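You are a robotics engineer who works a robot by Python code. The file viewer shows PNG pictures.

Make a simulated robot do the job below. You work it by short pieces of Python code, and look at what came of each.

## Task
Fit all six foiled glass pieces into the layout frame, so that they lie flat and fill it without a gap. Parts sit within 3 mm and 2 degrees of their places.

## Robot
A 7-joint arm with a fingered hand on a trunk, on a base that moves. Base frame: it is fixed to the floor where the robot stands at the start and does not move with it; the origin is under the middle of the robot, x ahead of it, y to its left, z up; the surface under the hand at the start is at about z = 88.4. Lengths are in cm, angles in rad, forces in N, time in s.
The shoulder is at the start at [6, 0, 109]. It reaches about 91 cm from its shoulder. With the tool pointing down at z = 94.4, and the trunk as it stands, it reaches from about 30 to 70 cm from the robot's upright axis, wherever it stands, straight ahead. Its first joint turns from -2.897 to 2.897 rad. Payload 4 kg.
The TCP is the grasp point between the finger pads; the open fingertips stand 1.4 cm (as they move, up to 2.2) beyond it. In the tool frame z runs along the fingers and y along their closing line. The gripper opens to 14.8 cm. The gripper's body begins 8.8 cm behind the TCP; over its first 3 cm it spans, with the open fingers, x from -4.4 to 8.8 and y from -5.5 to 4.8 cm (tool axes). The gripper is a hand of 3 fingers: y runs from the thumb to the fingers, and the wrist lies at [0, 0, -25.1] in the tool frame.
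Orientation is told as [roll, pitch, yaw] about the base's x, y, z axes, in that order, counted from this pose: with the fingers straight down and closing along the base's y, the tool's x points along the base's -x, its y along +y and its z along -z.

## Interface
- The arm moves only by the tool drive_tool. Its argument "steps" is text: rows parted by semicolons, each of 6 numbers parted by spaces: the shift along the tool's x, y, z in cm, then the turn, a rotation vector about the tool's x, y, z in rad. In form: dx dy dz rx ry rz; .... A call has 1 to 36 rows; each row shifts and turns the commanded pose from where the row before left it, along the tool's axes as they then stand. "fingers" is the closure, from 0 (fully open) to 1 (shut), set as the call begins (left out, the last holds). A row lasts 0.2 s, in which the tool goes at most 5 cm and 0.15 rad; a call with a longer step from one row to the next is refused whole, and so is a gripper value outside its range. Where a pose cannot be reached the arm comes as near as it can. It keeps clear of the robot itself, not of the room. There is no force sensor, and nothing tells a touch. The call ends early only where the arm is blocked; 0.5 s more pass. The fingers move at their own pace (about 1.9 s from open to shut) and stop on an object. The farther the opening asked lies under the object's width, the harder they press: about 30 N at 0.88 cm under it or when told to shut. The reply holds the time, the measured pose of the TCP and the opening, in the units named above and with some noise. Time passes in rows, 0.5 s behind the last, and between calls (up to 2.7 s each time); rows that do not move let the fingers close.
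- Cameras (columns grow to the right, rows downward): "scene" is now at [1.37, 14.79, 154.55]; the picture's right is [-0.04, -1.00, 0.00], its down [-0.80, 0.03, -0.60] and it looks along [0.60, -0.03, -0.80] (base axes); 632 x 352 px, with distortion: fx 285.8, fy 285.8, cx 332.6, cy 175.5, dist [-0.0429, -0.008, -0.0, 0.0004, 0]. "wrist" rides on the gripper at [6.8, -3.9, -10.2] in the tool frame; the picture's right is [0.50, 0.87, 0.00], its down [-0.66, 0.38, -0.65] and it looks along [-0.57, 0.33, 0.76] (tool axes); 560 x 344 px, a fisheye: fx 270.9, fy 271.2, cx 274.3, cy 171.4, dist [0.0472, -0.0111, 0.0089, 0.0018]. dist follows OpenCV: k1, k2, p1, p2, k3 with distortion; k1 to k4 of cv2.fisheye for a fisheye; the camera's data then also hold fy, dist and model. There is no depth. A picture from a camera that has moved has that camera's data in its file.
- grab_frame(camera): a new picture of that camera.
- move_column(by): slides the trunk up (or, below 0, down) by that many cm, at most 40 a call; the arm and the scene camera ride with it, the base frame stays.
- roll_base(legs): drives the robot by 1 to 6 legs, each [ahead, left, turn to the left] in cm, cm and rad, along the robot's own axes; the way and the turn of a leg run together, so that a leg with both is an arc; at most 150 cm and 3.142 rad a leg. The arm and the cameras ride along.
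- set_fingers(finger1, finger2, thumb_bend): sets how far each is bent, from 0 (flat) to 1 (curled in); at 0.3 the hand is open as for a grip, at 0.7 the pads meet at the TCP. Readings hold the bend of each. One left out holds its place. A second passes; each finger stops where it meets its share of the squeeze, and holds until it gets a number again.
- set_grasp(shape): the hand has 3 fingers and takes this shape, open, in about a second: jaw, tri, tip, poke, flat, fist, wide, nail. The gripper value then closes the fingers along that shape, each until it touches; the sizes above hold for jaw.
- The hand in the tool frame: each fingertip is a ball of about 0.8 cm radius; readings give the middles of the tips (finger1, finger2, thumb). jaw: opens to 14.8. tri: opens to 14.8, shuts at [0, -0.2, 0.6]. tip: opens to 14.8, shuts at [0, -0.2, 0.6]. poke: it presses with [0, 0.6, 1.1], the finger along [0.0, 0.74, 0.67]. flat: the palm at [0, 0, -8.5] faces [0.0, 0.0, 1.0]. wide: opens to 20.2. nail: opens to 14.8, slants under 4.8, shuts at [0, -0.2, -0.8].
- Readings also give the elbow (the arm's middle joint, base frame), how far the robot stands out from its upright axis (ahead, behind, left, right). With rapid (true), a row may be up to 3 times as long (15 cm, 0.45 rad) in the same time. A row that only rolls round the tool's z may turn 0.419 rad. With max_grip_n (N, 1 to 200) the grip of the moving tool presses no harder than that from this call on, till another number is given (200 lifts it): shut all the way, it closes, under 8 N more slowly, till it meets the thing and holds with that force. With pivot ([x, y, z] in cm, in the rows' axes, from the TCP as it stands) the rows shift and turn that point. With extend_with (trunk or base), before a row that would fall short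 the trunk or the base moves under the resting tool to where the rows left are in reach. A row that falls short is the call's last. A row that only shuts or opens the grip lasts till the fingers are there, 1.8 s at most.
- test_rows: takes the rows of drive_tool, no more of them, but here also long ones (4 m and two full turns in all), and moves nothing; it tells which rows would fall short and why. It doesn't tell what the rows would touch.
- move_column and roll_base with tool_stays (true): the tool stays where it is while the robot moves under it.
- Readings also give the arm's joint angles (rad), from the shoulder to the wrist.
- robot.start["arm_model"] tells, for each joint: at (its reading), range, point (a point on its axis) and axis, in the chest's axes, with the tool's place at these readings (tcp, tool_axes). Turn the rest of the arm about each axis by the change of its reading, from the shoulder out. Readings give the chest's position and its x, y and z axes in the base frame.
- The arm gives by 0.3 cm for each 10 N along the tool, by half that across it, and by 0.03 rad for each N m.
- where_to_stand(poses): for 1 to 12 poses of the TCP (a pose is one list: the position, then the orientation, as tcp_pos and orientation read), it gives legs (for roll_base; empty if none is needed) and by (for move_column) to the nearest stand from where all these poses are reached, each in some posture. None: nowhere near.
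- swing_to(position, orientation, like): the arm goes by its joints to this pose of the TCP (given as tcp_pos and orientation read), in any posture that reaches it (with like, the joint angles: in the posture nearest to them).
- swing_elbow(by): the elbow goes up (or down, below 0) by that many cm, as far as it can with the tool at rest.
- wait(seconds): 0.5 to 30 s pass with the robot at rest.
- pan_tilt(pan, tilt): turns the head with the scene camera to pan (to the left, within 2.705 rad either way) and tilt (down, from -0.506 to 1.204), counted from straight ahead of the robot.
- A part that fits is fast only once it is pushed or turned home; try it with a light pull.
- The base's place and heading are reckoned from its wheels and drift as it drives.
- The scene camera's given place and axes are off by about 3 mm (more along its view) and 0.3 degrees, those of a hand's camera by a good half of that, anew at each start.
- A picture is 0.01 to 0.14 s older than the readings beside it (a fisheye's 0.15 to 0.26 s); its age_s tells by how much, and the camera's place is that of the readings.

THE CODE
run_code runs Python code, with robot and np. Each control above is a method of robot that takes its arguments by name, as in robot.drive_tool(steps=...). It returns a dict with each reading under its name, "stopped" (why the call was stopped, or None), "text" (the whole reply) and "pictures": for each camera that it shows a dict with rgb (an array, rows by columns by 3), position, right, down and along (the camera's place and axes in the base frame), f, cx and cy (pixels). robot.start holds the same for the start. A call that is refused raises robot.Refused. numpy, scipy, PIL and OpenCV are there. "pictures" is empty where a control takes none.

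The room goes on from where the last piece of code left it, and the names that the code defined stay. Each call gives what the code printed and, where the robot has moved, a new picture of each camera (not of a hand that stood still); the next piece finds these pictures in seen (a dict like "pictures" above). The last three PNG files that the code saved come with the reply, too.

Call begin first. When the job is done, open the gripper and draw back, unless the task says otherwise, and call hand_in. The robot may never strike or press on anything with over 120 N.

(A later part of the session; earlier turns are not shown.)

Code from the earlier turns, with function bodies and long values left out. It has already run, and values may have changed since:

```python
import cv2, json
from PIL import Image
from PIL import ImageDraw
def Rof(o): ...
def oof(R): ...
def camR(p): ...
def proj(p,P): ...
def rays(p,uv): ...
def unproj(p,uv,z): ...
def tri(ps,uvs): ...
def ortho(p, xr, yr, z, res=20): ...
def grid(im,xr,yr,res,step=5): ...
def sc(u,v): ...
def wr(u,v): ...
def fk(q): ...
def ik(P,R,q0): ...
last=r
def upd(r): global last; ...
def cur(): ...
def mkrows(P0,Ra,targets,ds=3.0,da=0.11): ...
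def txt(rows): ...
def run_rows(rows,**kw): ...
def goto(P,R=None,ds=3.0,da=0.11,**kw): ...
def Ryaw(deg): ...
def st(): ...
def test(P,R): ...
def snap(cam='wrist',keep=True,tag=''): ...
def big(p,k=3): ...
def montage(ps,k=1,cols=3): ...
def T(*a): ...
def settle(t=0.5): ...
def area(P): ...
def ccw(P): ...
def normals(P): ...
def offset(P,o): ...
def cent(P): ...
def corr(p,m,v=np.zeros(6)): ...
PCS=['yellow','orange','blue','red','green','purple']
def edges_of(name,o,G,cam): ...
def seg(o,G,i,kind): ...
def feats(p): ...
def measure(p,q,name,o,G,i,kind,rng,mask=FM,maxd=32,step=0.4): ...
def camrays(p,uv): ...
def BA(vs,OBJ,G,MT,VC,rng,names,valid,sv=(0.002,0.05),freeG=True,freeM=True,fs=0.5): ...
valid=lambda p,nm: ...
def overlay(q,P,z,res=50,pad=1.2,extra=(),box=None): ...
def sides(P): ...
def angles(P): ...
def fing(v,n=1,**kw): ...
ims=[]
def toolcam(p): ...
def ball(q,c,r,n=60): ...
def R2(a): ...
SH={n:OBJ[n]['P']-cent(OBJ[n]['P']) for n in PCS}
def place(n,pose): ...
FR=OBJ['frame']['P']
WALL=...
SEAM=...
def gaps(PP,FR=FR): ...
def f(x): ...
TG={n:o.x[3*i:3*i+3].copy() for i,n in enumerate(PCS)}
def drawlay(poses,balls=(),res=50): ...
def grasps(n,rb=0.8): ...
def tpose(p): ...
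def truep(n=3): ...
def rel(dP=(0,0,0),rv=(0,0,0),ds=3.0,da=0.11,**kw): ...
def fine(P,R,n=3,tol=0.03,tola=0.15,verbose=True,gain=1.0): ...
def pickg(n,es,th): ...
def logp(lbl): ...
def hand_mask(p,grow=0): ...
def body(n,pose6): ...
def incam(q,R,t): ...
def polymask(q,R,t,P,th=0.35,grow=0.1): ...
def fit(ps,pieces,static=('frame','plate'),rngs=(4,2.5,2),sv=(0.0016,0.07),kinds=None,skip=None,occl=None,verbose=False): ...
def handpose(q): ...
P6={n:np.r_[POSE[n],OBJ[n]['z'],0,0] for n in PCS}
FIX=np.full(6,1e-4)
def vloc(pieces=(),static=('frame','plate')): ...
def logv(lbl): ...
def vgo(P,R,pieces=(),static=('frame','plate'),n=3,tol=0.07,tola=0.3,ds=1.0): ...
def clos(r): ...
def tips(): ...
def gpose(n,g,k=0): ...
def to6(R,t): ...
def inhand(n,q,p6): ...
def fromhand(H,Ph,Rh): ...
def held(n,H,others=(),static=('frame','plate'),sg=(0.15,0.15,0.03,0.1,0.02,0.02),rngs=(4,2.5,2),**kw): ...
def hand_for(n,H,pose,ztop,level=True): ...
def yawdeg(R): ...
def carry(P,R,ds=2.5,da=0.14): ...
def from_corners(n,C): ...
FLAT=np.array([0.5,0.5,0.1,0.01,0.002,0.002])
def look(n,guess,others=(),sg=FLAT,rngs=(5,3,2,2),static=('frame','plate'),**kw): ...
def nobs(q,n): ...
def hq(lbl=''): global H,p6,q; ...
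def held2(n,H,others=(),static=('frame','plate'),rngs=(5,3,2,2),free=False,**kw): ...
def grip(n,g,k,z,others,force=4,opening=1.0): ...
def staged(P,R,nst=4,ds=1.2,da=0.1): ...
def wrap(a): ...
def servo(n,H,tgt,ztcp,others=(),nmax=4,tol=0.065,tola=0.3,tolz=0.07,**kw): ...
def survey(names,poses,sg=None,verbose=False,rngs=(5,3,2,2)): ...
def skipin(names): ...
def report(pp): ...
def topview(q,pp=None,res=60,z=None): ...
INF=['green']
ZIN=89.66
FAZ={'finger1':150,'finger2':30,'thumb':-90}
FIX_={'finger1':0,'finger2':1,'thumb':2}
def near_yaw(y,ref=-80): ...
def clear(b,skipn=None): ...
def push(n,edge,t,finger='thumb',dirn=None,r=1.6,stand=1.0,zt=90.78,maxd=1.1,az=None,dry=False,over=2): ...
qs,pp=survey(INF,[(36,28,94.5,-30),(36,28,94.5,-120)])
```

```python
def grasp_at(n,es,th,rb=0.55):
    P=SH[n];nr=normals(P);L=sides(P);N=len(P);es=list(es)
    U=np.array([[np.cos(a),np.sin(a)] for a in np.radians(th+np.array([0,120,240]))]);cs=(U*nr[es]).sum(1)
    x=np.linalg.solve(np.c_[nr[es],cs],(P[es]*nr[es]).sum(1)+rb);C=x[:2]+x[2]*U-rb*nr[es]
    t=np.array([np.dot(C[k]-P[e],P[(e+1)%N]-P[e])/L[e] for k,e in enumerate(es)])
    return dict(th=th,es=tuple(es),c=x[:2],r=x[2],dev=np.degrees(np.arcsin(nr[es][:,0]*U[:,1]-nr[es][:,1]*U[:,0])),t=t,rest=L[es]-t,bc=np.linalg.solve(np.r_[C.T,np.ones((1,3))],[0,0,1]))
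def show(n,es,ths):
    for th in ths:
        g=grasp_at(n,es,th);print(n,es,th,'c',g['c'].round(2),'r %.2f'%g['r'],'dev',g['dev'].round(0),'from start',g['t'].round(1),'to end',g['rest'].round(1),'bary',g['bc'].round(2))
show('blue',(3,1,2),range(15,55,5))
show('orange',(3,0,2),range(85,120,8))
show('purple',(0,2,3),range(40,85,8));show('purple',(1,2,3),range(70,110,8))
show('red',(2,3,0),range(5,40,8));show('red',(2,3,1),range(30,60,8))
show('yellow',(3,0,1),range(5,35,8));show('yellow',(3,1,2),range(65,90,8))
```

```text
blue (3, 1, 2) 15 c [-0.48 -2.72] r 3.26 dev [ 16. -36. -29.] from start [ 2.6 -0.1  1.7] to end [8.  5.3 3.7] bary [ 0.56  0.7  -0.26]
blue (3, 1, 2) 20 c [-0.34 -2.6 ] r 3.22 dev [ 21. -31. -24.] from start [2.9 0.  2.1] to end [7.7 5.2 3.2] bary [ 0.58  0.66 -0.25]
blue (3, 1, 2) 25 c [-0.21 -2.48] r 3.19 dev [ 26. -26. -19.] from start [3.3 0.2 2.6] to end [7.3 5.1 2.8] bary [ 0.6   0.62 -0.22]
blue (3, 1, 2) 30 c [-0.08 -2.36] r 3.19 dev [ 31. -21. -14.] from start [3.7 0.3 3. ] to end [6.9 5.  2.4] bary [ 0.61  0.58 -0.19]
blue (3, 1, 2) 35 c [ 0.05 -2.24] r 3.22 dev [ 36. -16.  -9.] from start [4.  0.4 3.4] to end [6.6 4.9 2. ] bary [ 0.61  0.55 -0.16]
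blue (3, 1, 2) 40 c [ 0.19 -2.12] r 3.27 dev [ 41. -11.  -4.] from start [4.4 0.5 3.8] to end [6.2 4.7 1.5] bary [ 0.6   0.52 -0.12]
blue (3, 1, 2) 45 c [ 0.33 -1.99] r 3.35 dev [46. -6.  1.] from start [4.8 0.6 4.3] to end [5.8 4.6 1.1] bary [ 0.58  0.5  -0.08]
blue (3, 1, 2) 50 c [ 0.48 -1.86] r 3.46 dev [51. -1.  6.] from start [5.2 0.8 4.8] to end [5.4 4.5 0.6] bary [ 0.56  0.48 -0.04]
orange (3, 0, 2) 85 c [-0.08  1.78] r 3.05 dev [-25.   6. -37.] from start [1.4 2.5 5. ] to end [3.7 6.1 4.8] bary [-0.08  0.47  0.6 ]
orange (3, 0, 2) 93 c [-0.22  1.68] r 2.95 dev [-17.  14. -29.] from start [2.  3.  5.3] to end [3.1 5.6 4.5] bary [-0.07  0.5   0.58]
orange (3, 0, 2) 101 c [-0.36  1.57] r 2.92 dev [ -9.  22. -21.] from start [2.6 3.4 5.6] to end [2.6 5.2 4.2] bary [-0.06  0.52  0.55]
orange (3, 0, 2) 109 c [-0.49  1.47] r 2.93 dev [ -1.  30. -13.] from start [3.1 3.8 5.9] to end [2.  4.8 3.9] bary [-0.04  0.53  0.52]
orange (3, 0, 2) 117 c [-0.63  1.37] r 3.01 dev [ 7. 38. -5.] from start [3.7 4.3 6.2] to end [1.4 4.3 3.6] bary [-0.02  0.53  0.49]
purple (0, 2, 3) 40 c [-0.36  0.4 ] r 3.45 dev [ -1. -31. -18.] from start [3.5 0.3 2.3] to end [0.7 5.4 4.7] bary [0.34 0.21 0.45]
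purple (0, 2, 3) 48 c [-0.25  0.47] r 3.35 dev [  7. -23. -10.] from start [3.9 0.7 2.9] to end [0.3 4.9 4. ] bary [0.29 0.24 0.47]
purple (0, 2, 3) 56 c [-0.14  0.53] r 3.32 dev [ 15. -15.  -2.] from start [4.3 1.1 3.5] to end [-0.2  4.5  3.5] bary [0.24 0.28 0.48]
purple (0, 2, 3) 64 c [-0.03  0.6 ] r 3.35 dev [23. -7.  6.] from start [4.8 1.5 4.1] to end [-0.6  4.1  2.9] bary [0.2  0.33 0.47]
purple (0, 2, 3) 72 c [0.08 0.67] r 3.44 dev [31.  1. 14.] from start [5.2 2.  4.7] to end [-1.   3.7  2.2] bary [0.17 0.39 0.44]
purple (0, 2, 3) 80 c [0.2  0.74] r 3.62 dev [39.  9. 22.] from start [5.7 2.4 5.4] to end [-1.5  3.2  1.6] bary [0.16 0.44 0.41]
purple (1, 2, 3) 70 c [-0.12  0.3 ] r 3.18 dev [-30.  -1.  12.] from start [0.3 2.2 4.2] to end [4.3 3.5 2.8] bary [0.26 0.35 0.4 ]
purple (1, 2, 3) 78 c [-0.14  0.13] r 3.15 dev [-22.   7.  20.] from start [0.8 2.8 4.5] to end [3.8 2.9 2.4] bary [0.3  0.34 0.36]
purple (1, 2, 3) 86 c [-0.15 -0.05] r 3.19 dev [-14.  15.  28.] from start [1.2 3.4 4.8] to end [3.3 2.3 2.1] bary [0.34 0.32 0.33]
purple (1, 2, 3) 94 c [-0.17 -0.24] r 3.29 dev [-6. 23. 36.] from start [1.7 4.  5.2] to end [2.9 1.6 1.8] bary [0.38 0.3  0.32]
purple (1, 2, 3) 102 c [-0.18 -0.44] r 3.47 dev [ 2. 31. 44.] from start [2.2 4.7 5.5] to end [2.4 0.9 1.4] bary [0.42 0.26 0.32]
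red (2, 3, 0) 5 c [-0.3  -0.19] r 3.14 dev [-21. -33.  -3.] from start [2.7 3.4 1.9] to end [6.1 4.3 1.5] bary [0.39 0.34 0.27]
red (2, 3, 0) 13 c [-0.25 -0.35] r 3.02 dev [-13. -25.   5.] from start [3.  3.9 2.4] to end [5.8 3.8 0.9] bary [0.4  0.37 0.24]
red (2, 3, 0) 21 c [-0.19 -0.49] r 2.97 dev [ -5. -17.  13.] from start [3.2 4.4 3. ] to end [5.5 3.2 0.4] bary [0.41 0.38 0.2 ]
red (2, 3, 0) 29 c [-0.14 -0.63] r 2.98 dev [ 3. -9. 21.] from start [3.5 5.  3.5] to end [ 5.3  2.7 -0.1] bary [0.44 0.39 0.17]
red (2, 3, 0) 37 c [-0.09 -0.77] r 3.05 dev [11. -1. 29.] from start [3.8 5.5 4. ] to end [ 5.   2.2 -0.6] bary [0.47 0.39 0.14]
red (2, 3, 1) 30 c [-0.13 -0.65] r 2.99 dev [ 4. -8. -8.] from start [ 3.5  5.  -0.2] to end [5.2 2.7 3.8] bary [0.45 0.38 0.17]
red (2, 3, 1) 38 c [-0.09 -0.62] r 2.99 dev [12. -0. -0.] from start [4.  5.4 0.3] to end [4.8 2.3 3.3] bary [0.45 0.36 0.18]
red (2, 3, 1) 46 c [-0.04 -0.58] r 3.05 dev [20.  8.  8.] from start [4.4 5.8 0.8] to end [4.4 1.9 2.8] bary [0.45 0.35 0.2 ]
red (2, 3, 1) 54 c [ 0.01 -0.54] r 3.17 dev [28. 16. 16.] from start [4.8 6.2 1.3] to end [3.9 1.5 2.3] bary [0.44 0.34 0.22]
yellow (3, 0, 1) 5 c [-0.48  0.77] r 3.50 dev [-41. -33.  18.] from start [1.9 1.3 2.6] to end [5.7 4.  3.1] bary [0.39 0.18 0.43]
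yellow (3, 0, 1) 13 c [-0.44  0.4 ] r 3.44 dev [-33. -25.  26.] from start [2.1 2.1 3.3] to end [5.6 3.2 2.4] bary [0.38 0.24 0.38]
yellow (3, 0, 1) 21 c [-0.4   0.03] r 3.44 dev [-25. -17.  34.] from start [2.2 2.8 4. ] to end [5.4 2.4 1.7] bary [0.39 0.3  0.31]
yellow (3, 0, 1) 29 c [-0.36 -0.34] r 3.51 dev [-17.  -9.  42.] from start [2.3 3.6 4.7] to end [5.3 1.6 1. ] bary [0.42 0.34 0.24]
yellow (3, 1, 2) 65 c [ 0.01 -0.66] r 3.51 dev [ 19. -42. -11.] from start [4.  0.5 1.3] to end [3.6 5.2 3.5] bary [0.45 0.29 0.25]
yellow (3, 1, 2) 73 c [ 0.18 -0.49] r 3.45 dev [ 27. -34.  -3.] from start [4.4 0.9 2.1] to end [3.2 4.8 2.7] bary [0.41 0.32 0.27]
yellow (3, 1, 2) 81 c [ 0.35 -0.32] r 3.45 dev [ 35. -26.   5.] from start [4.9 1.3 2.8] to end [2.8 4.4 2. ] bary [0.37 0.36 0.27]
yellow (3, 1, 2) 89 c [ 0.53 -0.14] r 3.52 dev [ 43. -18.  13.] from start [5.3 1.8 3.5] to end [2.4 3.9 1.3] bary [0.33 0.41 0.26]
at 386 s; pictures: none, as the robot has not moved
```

```python
def approach(n,g,k,z,others,zh=93.0,op=1.1):
    c,yaw=gpose(n,g,k);print('to',c,yaw)
    if cur()[0][2]<93: rel((0,0,94-cur()[0][2]),ds=1)
    carry([c[0],c[1],zh+1],Ryaw(yaw),ds=3);fing(clos(g['r']+op),2);settle()
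    q,p6=look(n,P6[n],others,static=('plate',));print(nobs(q,n),'moved',p6[:3]-P6[n][:3])
    if np.abs(p6[:2]-P6[n][:2]).max()>0.25 or sum(nobs(q,n).values())<40: big(q).save('a.png');raise Exception('piece not where expected')
    Pt=handpose(q)[0];rel(np.r_[c,z+1.2]-Pt,ds=0.6);settle();Pt,Rt,q,m=vloc([n]+list(others),('plate',));rel(np.r_[c,z+0.15]-Pt,ds=0.4)
    Pt,Rt,q=vgo([c[0],c[1],z],Ryaw(yaw),[n]+list(others),('plate',),n=2)
    big(q).save('a.png');return q
gb=grasp_at('blue',(3,1,2),30)
q=approach('blue',gb,-2,91.27,['purple','red','yellow','orange']);st()
```

```text
to [68.408 20.242] -120.0
  look blue [68.523 22.652] yaw -0.08 z 90.32 tilt [-0. -0.] | hand [68.5   20.309 94.04 ] -119.81 fit 0.15
{(0, 'in'): 17, (0, 'top'): 17, (1, 'in'): 17, (1, 'top'): 15, (2, 'in'): 17, (2, 'top'): 17, (3, 'in'): 32, (3, 'top'): 32} moved [ 0.036  0.047 -0.001]
  err [-0.016  0.034 -0.12 ] [ 0.034 -0.03  -0.205] fit 0.19
  err [-0.03   0.015  0.009] [ 0.008 -0.082 -0.228] fit 0.23
t 396.4 tcp [68.44, 20.2, 91.31] ori(deg) [  -0.11    0.   -119.81] w 7.01 q [0.049, 1.026, 0.037, 0.873, -0.033, 1.244, 0.499]
at 396 s; pictures: scene, wrist, a.png
```

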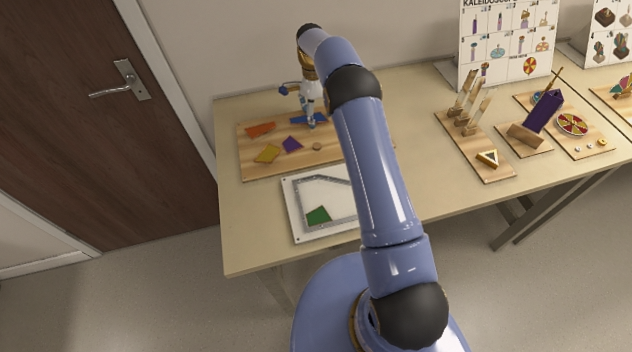

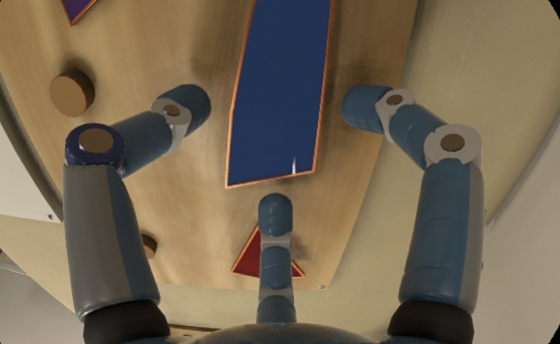

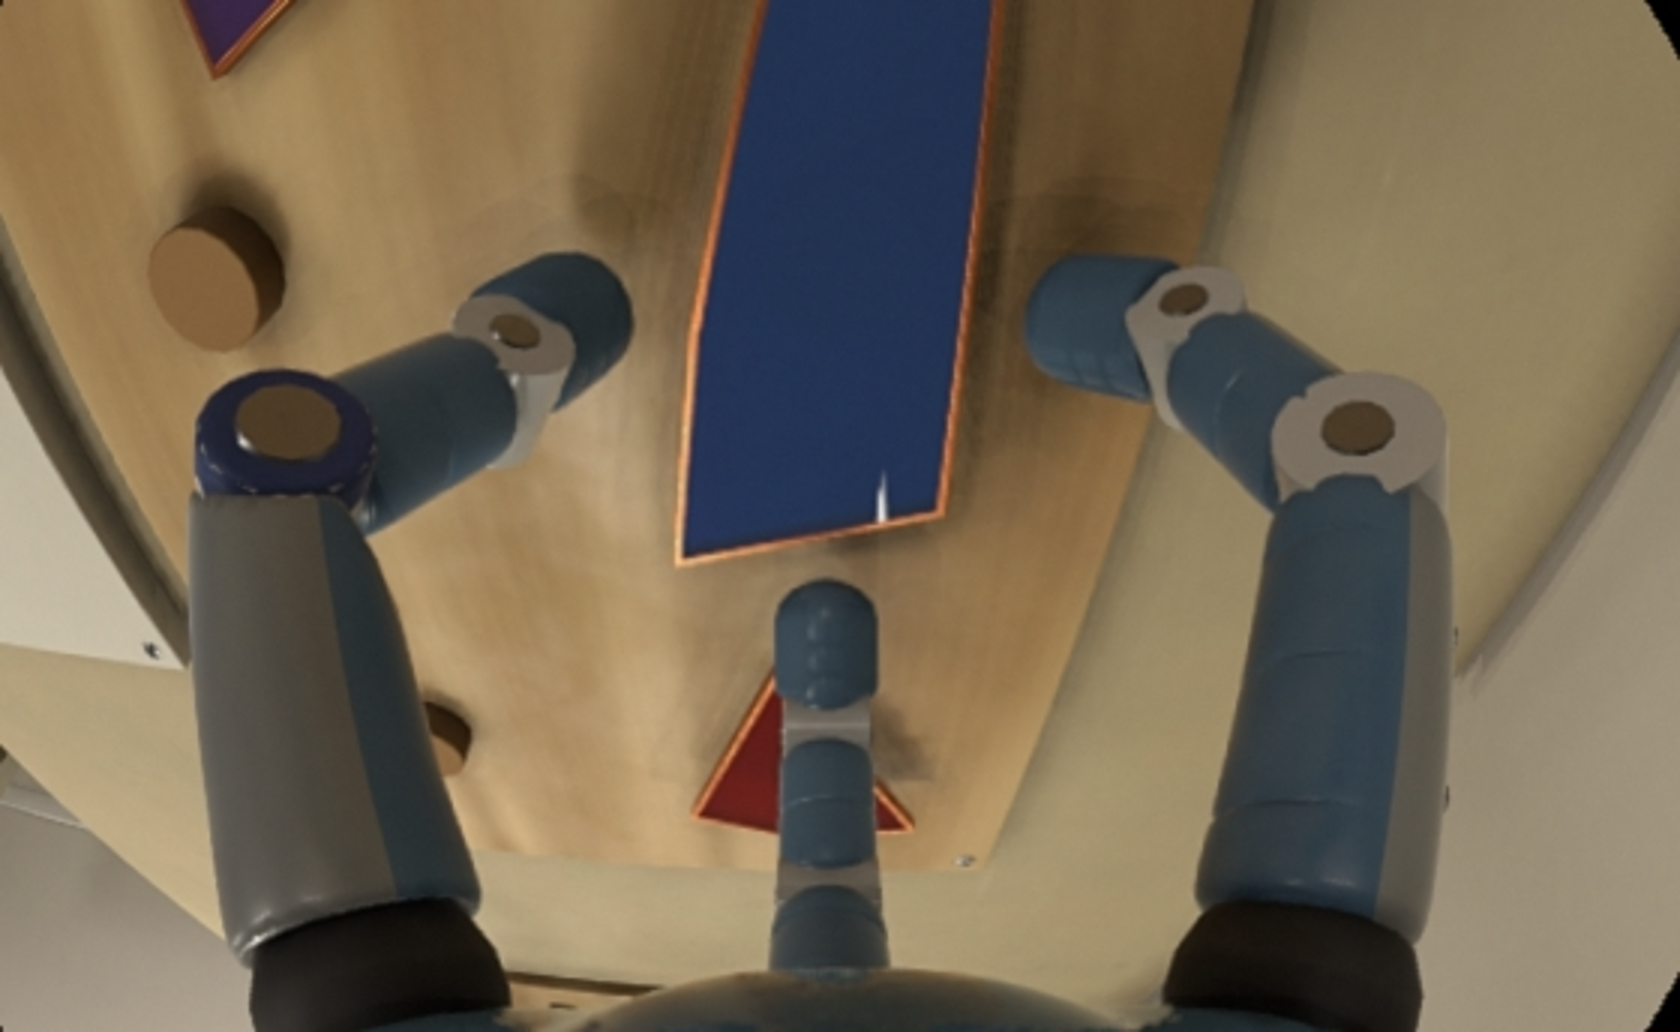

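```python
def close_test(n,others,force=5,lift=0.375):
    fing(1.0,1,max_grip_n=force);settle();tips()
    q,p6=look(n,P6[n],others,static=('plate',),rngs=(10,5,3,2));print(nobs(q,n),'moved',p6[:3]-P6[n][:3])
    look(n,p6,others,sg=np.array([.4,.4,.1,.15,.04,.04]),static=('plate',))
    H=inhand(n,q,p6);print('in hand',H[1]);qa=q
    rel((0,0,lift),ds=0.125);settle()
    q,p6,H1=held2(n,H,others,static=('plate',));look(n,p6,others,sg=np.array([.4,.4,.1,.15,.04,.04]),static=('plate',))
    settle(1.5);q,p6,H1=held2(n,H,others,static=('plate',))
    montage([big(qa,2).crop((200,0,900,560)),big(q,2).crop((200,0,900,560))],cols=2).save('a.png')
    return H,H1
H,H1=close_test('blue',['purple','red'])
```

```text
w 4.13 bend [0.59, 0.61, 0.59] r [2.846 2.601 2.56 ] z [0.48 0.42 0.57]
  look blue [68.58  22.962] yaw -2.58 z 90.32 tilt [ 0. -0.] | hand [68.449 20.228 91.385] -119.76 fit 0.20
{(0, 'in'): 16, (0, 'top'): 16, (1, 'in'): 4, (2, 'in'): 9, (2, 'top'): 3, (3, 'in'): 23, (3, 'top'): 22} moved [ 0.094  0.357 -0.045]
  look blue [68.557 22.887] yaw -2.51 z 90.37 tilt [ 0.7 -1.9] | hand [68.451 20.23  91.393] -119.76 fit 0.18
in hand [ 2.44  -1.243  1.061]
  t 400.0 blue [68.435 22.948] yaw -2.54 z 90.53 | hand [68.344 20.282 91.587] [  -0.01   -0.03 -119.77] | moved in hand [-0.08  -0.001] -0.05 fit 0.22/0.29 n 94 w 3.96
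  look blue [68.424 22.895] yaw -2.43 z 90.47 tilt [ 0.7 -2. ] | hand [68.343 20.282 91.585] -119.77 fit 0.19
  t 401.5 blue [68.46  22.864] yaw -2.60 z 90.53 | hand [68.345 20.285 91.594] [  -0.01   -0.01 -119.77] | moved in hand [-0.144  0.062] 0.01 fit 0.21/0.24 n 94 w 4.12
at 401 s; pictures: scene, wrist, a.png
```

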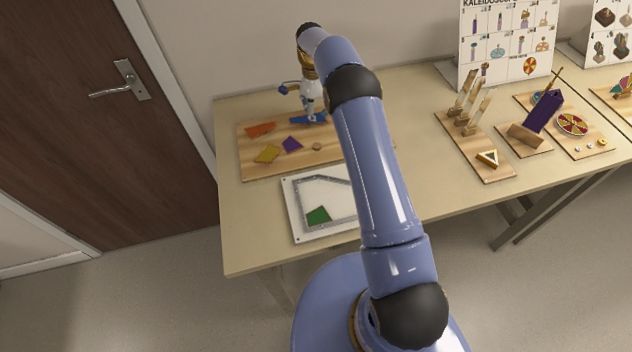

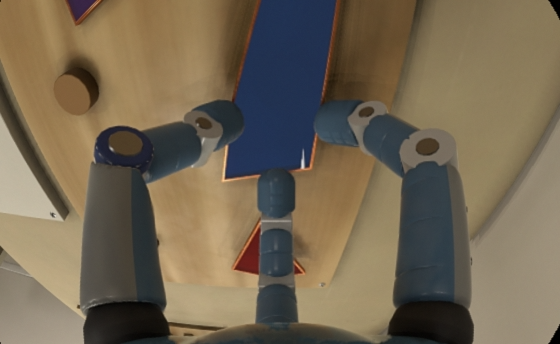

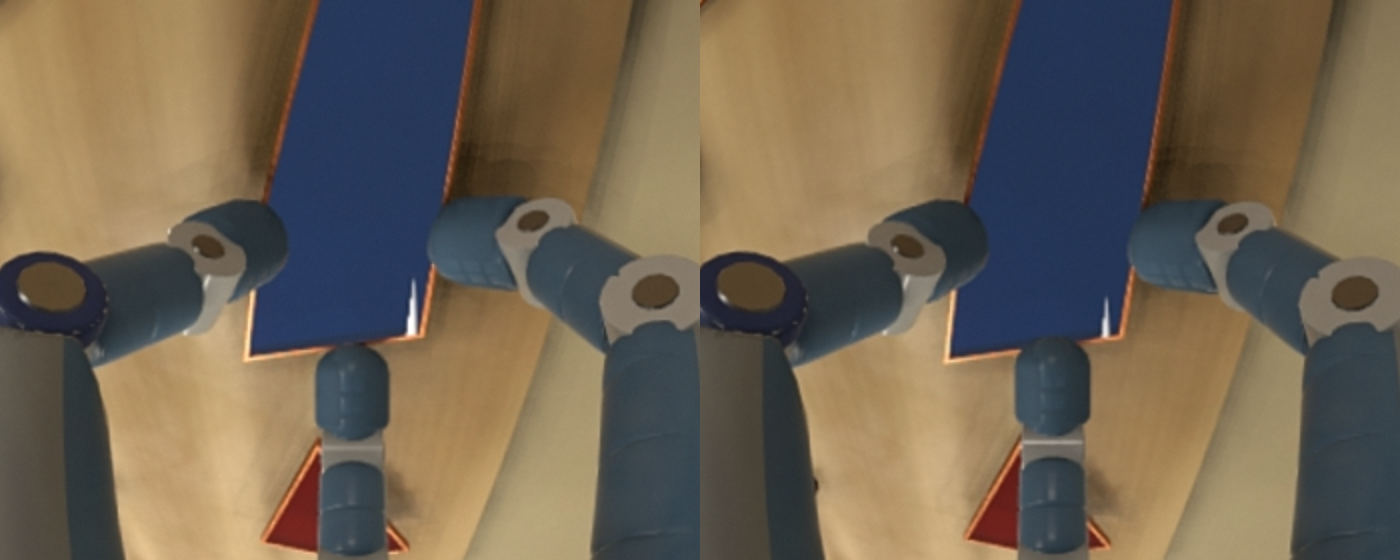

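```python
fr=[]
for i in range(4):
    if i==1: rel((0,0,0.25),ds=0.125)
    settle(1.5);q,p6,H1=held2('blue',H,['purple','red'],static=('plate',));tips();fr.append(big(q,4).crop((800,300,1400,950)))
    look('blue',p6,['purple','red'],sg=np.array([.4,.4,.1,.15,.04,.04]),static=('plate',))
montage(fr,cols=2).save('a.png')
```

```text
t 403.0 blue [68.29  22.615] yaw -2.68 z 90.65 | hand [68.332 20.305 91.708] [  -0.03    0.06 -119.7 ] | moved in hand [-0.455  0.062] 0.16 fit 0.20/0.26 n 74 w 0.77
w 0.77 bend [0.67, 0.68, 0.68] r [1.393 1.244 0.98 ] z [0.61 0.6  0.62]
  look blue [68.293 22.621] yaw -2.66 z 90.61 tilt [0.6 0. ] | hand [68.331 20.302 91.705] -119.70 fit 0.21
  t 405.4 blue [68.261 22.431] yaw -2.85 z 90.82 | hand [68.374 20.344 91.88 ] [   0.02   -0.04 -119.73] | moved in hand [-0.683  0.109] 0.30 fit 0.19/0.24 n 80 w 0.00
w 0.0 bend [0.7, 0.7, 0.7] r [0.828 0.768 0.5  ] z [0.6  0.75 0.73]
  look blue [68.266 22.451] yaw -2.90 z 90.77 tilt [-0.2  0.3] | hand [68.371 20.337 91.875] -119.72 fit 0.19
  t 406.9 blue [68.259 22.428] yaw -2.86 z 90.82 | hand [68.375 20.344 91.88 ] [   0.02   -0.03 -119.72] | moved in hand [-0.686  0.108] 0.31 fit 0.19/0.20 n 78 w 0.00
w 0.0 bend [0.7, 0.7, 0.7] r [0.828 0.768 0.5  ] z [0.6  0.75 0.73]
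  look blue [68.267 22.454] yaw -2.92 z 90.77 tilt [-0.3  0.3] | hand [68.373 20.339 91.873] -119.72 fit 0.19
  t 408.4 blue [68.259 22.428] yaw -2.89 z 90.81 | hand [68.375 20.343 91.878] [   0.02   -0.04 -119.73] | moved in hand [-0.686  0.108] 0.34 fit 0.19/0.23 n 80 w 0.00
w 0.0 bend [0.7, 0.7, 0.7] r [0.828 0.768 0.5  ] z [0.6  0.75 0.73]
  look blue [68.267 22.457] yaw -2.91 z 90.77 tilt [-0.3  0.3] | hand [68.372 20.337 91.873] -119.72 fit 0.20
at 408 s; pictures: scene, wrist, a.png
```

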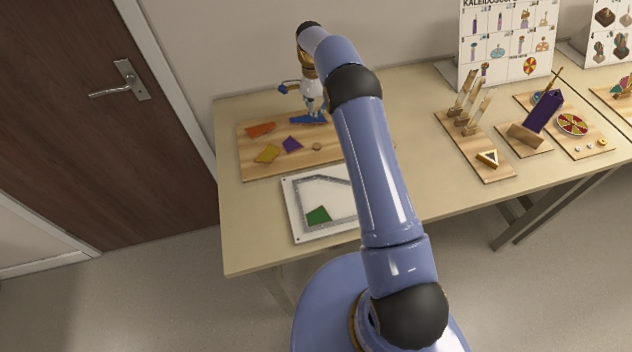

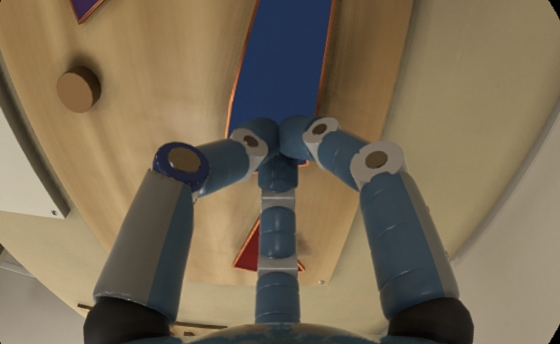

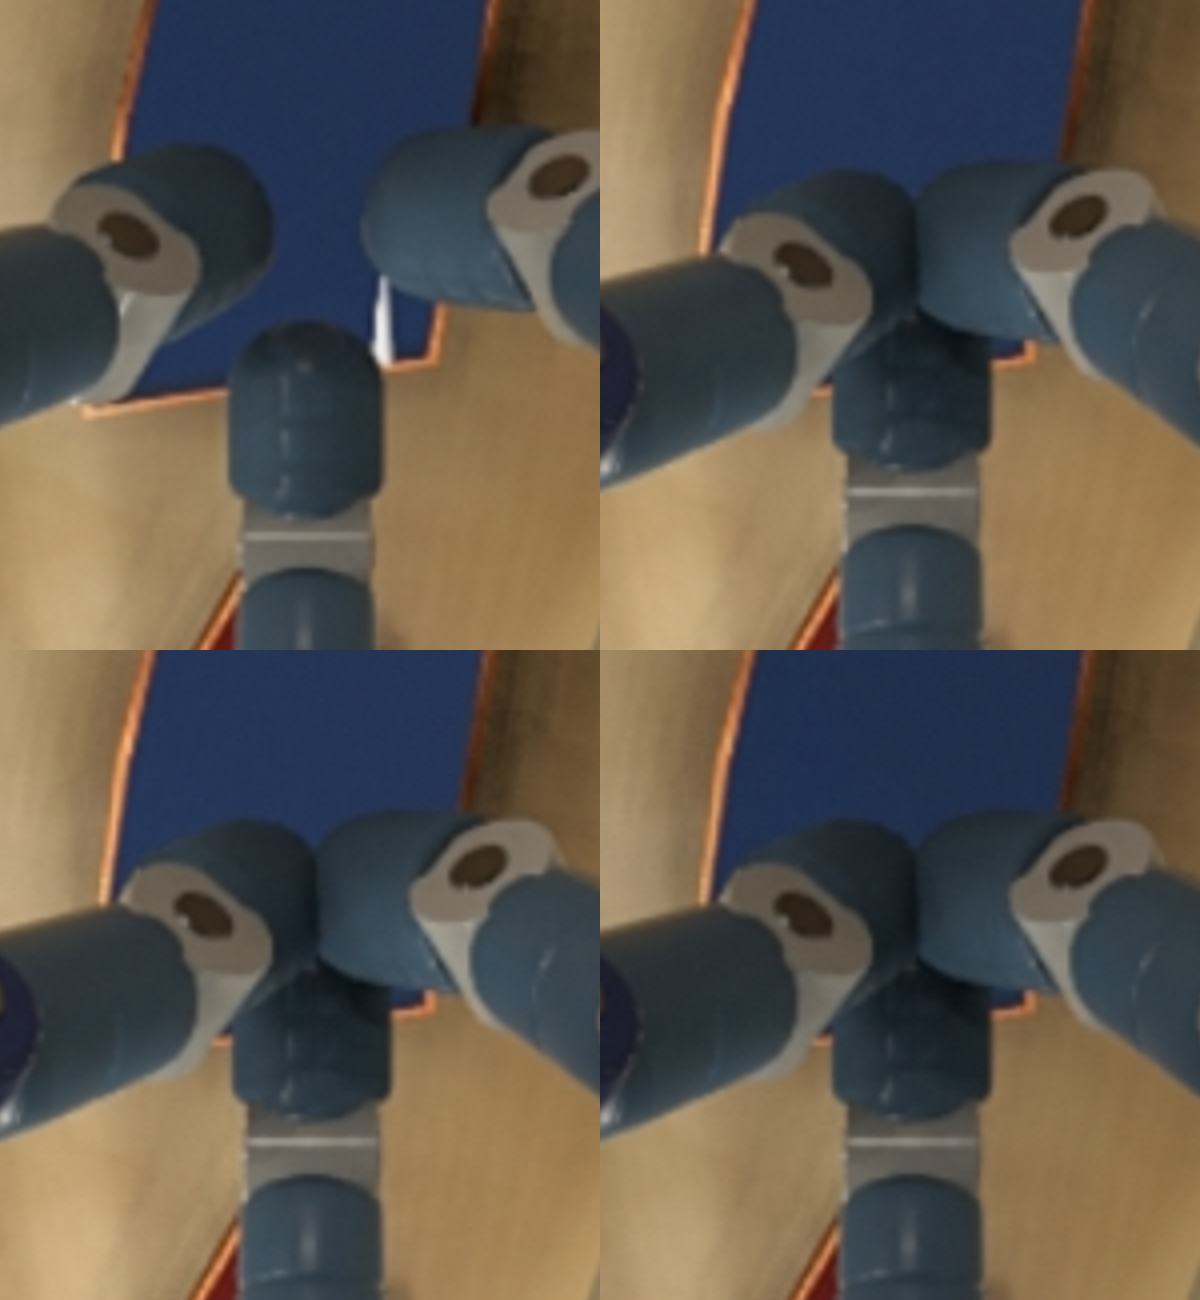

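```python
rel((0,0,1.5),ds=0.5);fing(clos(gb['r']+1.1),2);rel((0,0,1));settle()
gs=P6['blue'].copy();gs[:3]=[68.3,22.95,np.radians(-2.9)]
q,p6=look('blue',gs,['purple','red','yellow'],static=('plate',),rngs=(8,4,2,2));print(nobs(q,'blue'));P6['blue'][:3]=p6[:3]
look('blue',p6,['purple','red','yellow'],sg=np.array([.4,.4,.1,.15,.04,.04]),static=('plate',))
gb=grasp_at('blue',(3,1,2),28)
q=approach('blue',gb,-2,90.97,['purple','red','yellow','orange'],zh=92.5)
H,H1=close_test('blue',['purple','red'],force=4)
for i in range(3):
    settle(2);q,p6,H1=held2('blue',H,['purple','red'],static=('plate',))
tips();big(q).save('b.png')
```

```text
look blue [68.359 22.717] yaw -3.10 z 90.32 tilt [-0. -0.] | hand [68.413 20.274 94.344] -119.79 fit 0.18
{(0, 'in'): 16, (0, 'top'): 16, (1, 'in'): 17, (1, 'top'): 15, (2, 'in'): 17, (2, 'top'): 16, (3, 'in'): 32, (3, 'top'): 32}
  look blue [68.364 22.749] yaw -3.14 z 90.31 tilt [-0.8 -0.4] | hand [68.412 20.279 94.358] -119.79 fit 0.17
to [68.097 20.317] -125.09814867049289
  look blue [68.373 22.789] yaw -3.01 z 90.32 tilt [-0. -0.] | hand [68.018 20.367 93.442] -125.24 fit 0.18
{(0, 'in'): 17, (0, 'top'): 17, (1, 'in'): 17, (1, 'top'): 10, (2, 'in'): 17, (2, 'top'): 17, (3, 'in'): 31, (3, 'top'): 32} moved [0.014 0.072 0.002]
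  err [ 0.056  0.    -0.161] [0.183 0.322 0.186] fit 0.29
  err [-0.032  0.001 -0.02 ] [ 0.003 -0.123  0.119] fit 0.39
w 4.62 bend [0.58, 0.6, 0.57] r [3.129 2.753 3.1  ] z [0.59 0.51 0.57]
  look blue [68.552 23.148] yaw -5.09 z 90.32 tilt [ 0. -0.] | hand [68.15  20.343 91.054] -125.20 fit 0.36
{(0, 'in'): 16, (0, 'top'): 16, (1, 'in'): 10, (1, 'top'): 5, (2, 'in'): 9, (2, 'top'): 9, (3, 'in'): 22, (3, 'top'): 22} moved [ 0.193  0.43  -0.035]
  look blue [68.52  23.005] yaw -4.99 z 90.44 tilt [ 2.6 -2. ] | hand [68.167 20.346 91.078] -125.20 fit 0.22
in hand [ 2.524 -1.287  0.729]
  t 420.8 blue [68.464 23.116] yaw -8.69 z 90.67 | hand [68.214 20.358 91.406] [  -0.04   -0.1  -125.21] | moved in hand [-0.125 -0.098] 3.59 fit 0.26/0.26 n 75 w 3.86
  look blue [68.424 23.033] yaw -9.07 z 90.53 tilt [ 4.9 -1.6] | hand [68.22  20.359 91.413] -125.21 fit 0.28
  t 422.3 blue [68.422 23.088] yaw -7.32 z 90.68 | hand [68.214 20.356 91.413] [  -0.04   -0.1  -125.21] | moved in hand [-0.171 -0.117] 2.23 fit 0.22/0.20 n 75 w 3.86
  t 424.3 blue [68.447 23.089] yaw -8.09 z 90.68 | hand [68.213 20.357 91.41 ] [  -0.04   -0.1  -125.21] | moved in hand [-0.156 -0.095] 2.99 fit 0.25/0.25 n 77 w 3.85
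  t 426.3 blue [68.447 23.085] yaw -8.12 z 90.68 | hand [68.213 20.357 91.411] [  -0.04   -0.1  -125.21] | moved in hand [-0.16  -0.094] 3.03 fit 0.25/0.24 n 77 w 3.85
  t 428.3 blue [68.442 23.073] yaw -8.14 z 90.68 | hand [68.213 20.358 91.413] [  -0.04   -0.1  -125.2 ] | moved in hand [-0.172 -0.09 ] 3.05 fit 0.25/0.25 n 77 w 3.85
w 3.85 bend [0.6, 0.63, 0.59] r [2.747 2.208 2.832] z [0.49 0.38 0.64]
at 428 s; pictures: scene, wrist, a.png, b.png
```

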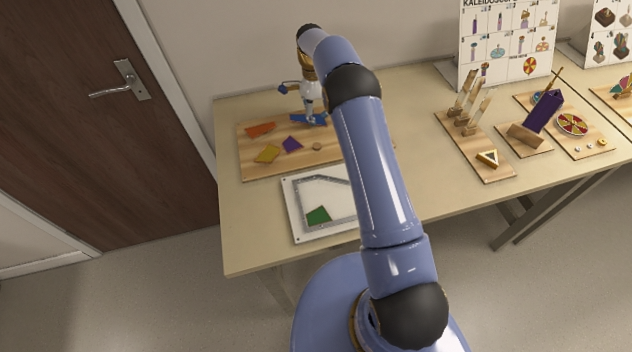

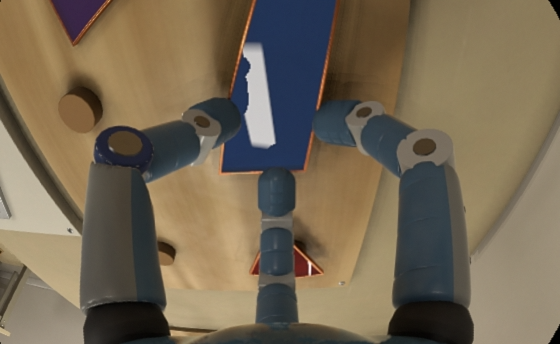

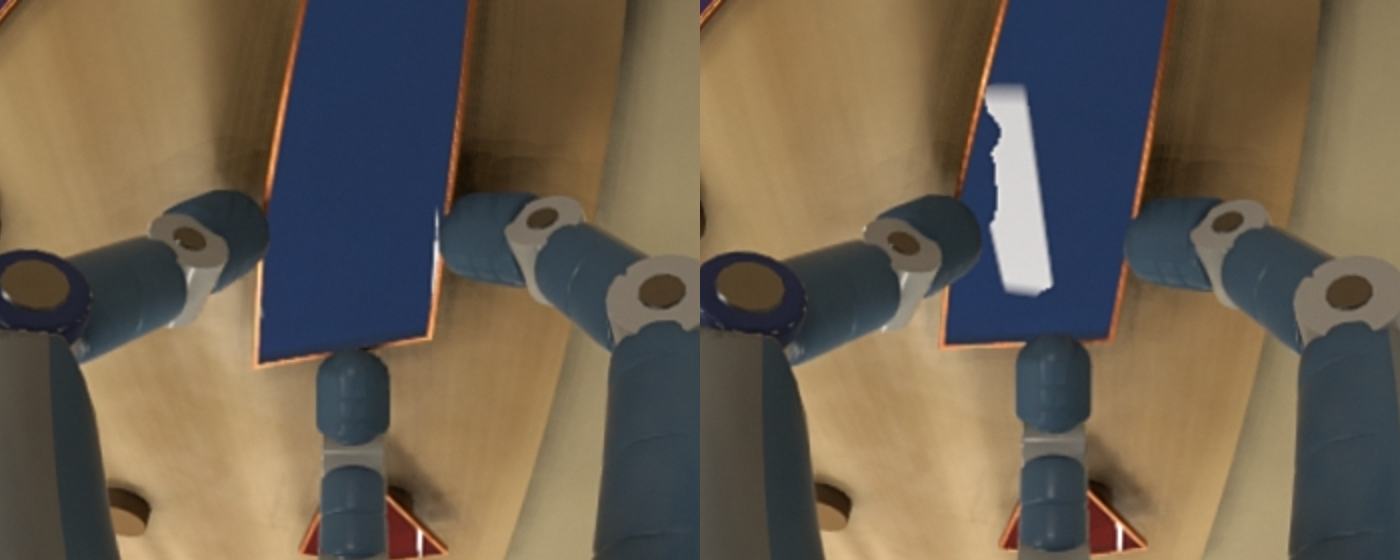

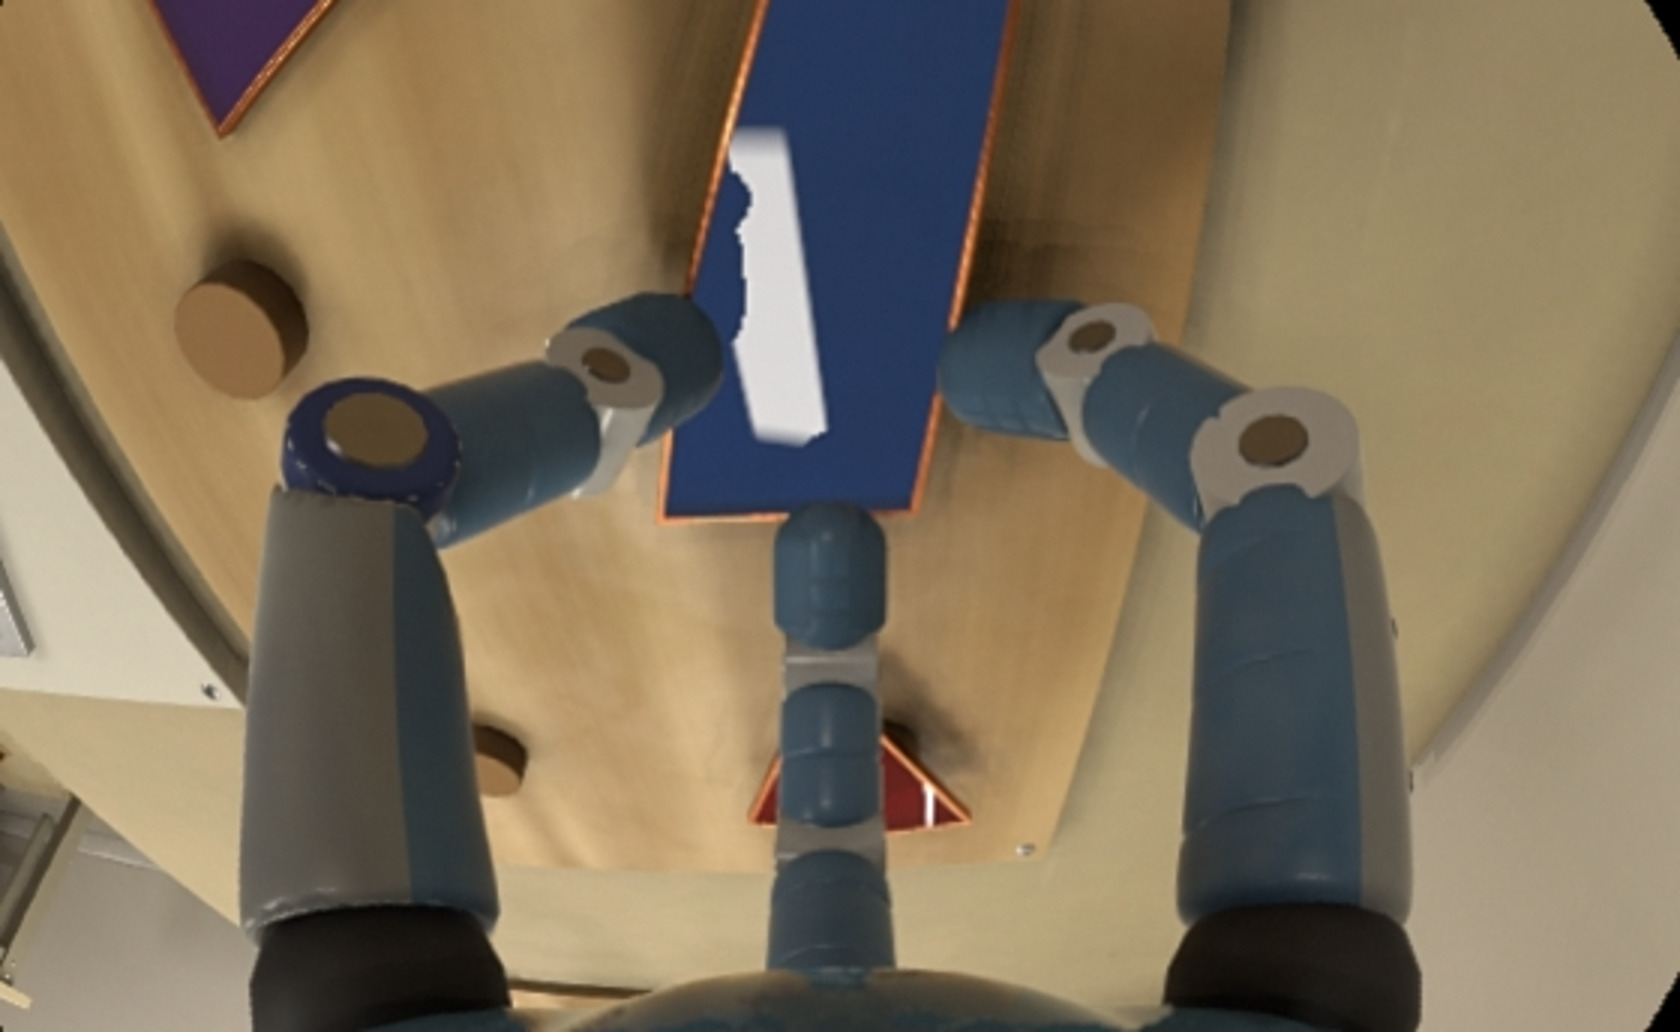

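```python
rel((0,0,-0.375),ds=0.125);fing(clos(gb['r']+1.0),2);rel((0,0,3),ds=1);settle()
gs=P6['blue'].copy();gs[:3]=[68.45,23.15,np.radians(-7)]
q,p6=look('blue',gs,['purple','red','yellow'],static=('plate',),rngs=(10,5,3,2,2));print(nobs(q,'blue'));P6['blue'][:3]=p6[:3]
look('blue',p6,['purple','red','yellow'],sg=np.array([.4,.4,.1,.15,.04,.04]),static=('plate',))
big(q).save('a.png')
# finger2 and the others seen from the side: joint discs intersected with each finger's own plane
def side(p,k,lat):
    q=toolcam(p);az=np.radians([30,150,-90][k]);u=np.array([np.cos(az),np.sin(az),0]);v=np.array([-u[1],u[0],0])
    res=90;rs=np.arange(0,8*res)/res;zs=np.arange(-6*res,2*res)/res;Rr,Zz=np.meshgrid(rs,zs)
    uv=proj(q,Rr[...,None]*u+Zz[...,None]*np.array([0,0,1.])+lat*v).astype(np.float32)
    I=Image.fromarray(cv2.remap(p['rgb'],uv[...,0],uv[...,1],cv2.INTER_CUBIC));d=ImageDraw.Draw(I)
    c=p['tips'][k];r=np.hypot(c[0],c[1]);d.ellipse([(r-.8)*res,(c[2]+6-.8)*res,(r+.8)*res,(c[2]+6+.8)*res],outline=(255,0,0))
    for a in range(8):
        for b in range(8): d.point([(a*res+i,b*res+j) for i in(-1,0,1) for j in(-1,0,1)],fill=(0,255,255))
    return I
tri6,tri75,tri9,nail6,nail75,nail9=ims
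montage([side(p,k,l) for p,k,l in [(tri6,0,-0.8),(tri6,2,0.8),(nail6,0,-0.8),(nail75,0,-0.8),(tri6,0,0),(nail75,0,0)]],cols=3).save('b.png')
```

```text
look blue [68.256 22.774] yaw -9.04 z 90.32 tilt [-0. -0.] | hand [68.099 20.394 93.921] -125.20 fit 0.18
{(0, 'in'): 16, (0, 'top'): 17, (1, 'in'): 17, (1, 'top'): 9, (2, 'in'): 17, (2, 'top'): 14, (3, 'in'): 32, (3, 'top'): 33}
  look blue [68.266 22.792] yaw -9.08 z 90.30 tilt [-0.7 -0.4] | hand [68.103 20.394 93.93 ] -125.19 fit 0.18
at 432 s; pictures: scene, wrist, a.png
```

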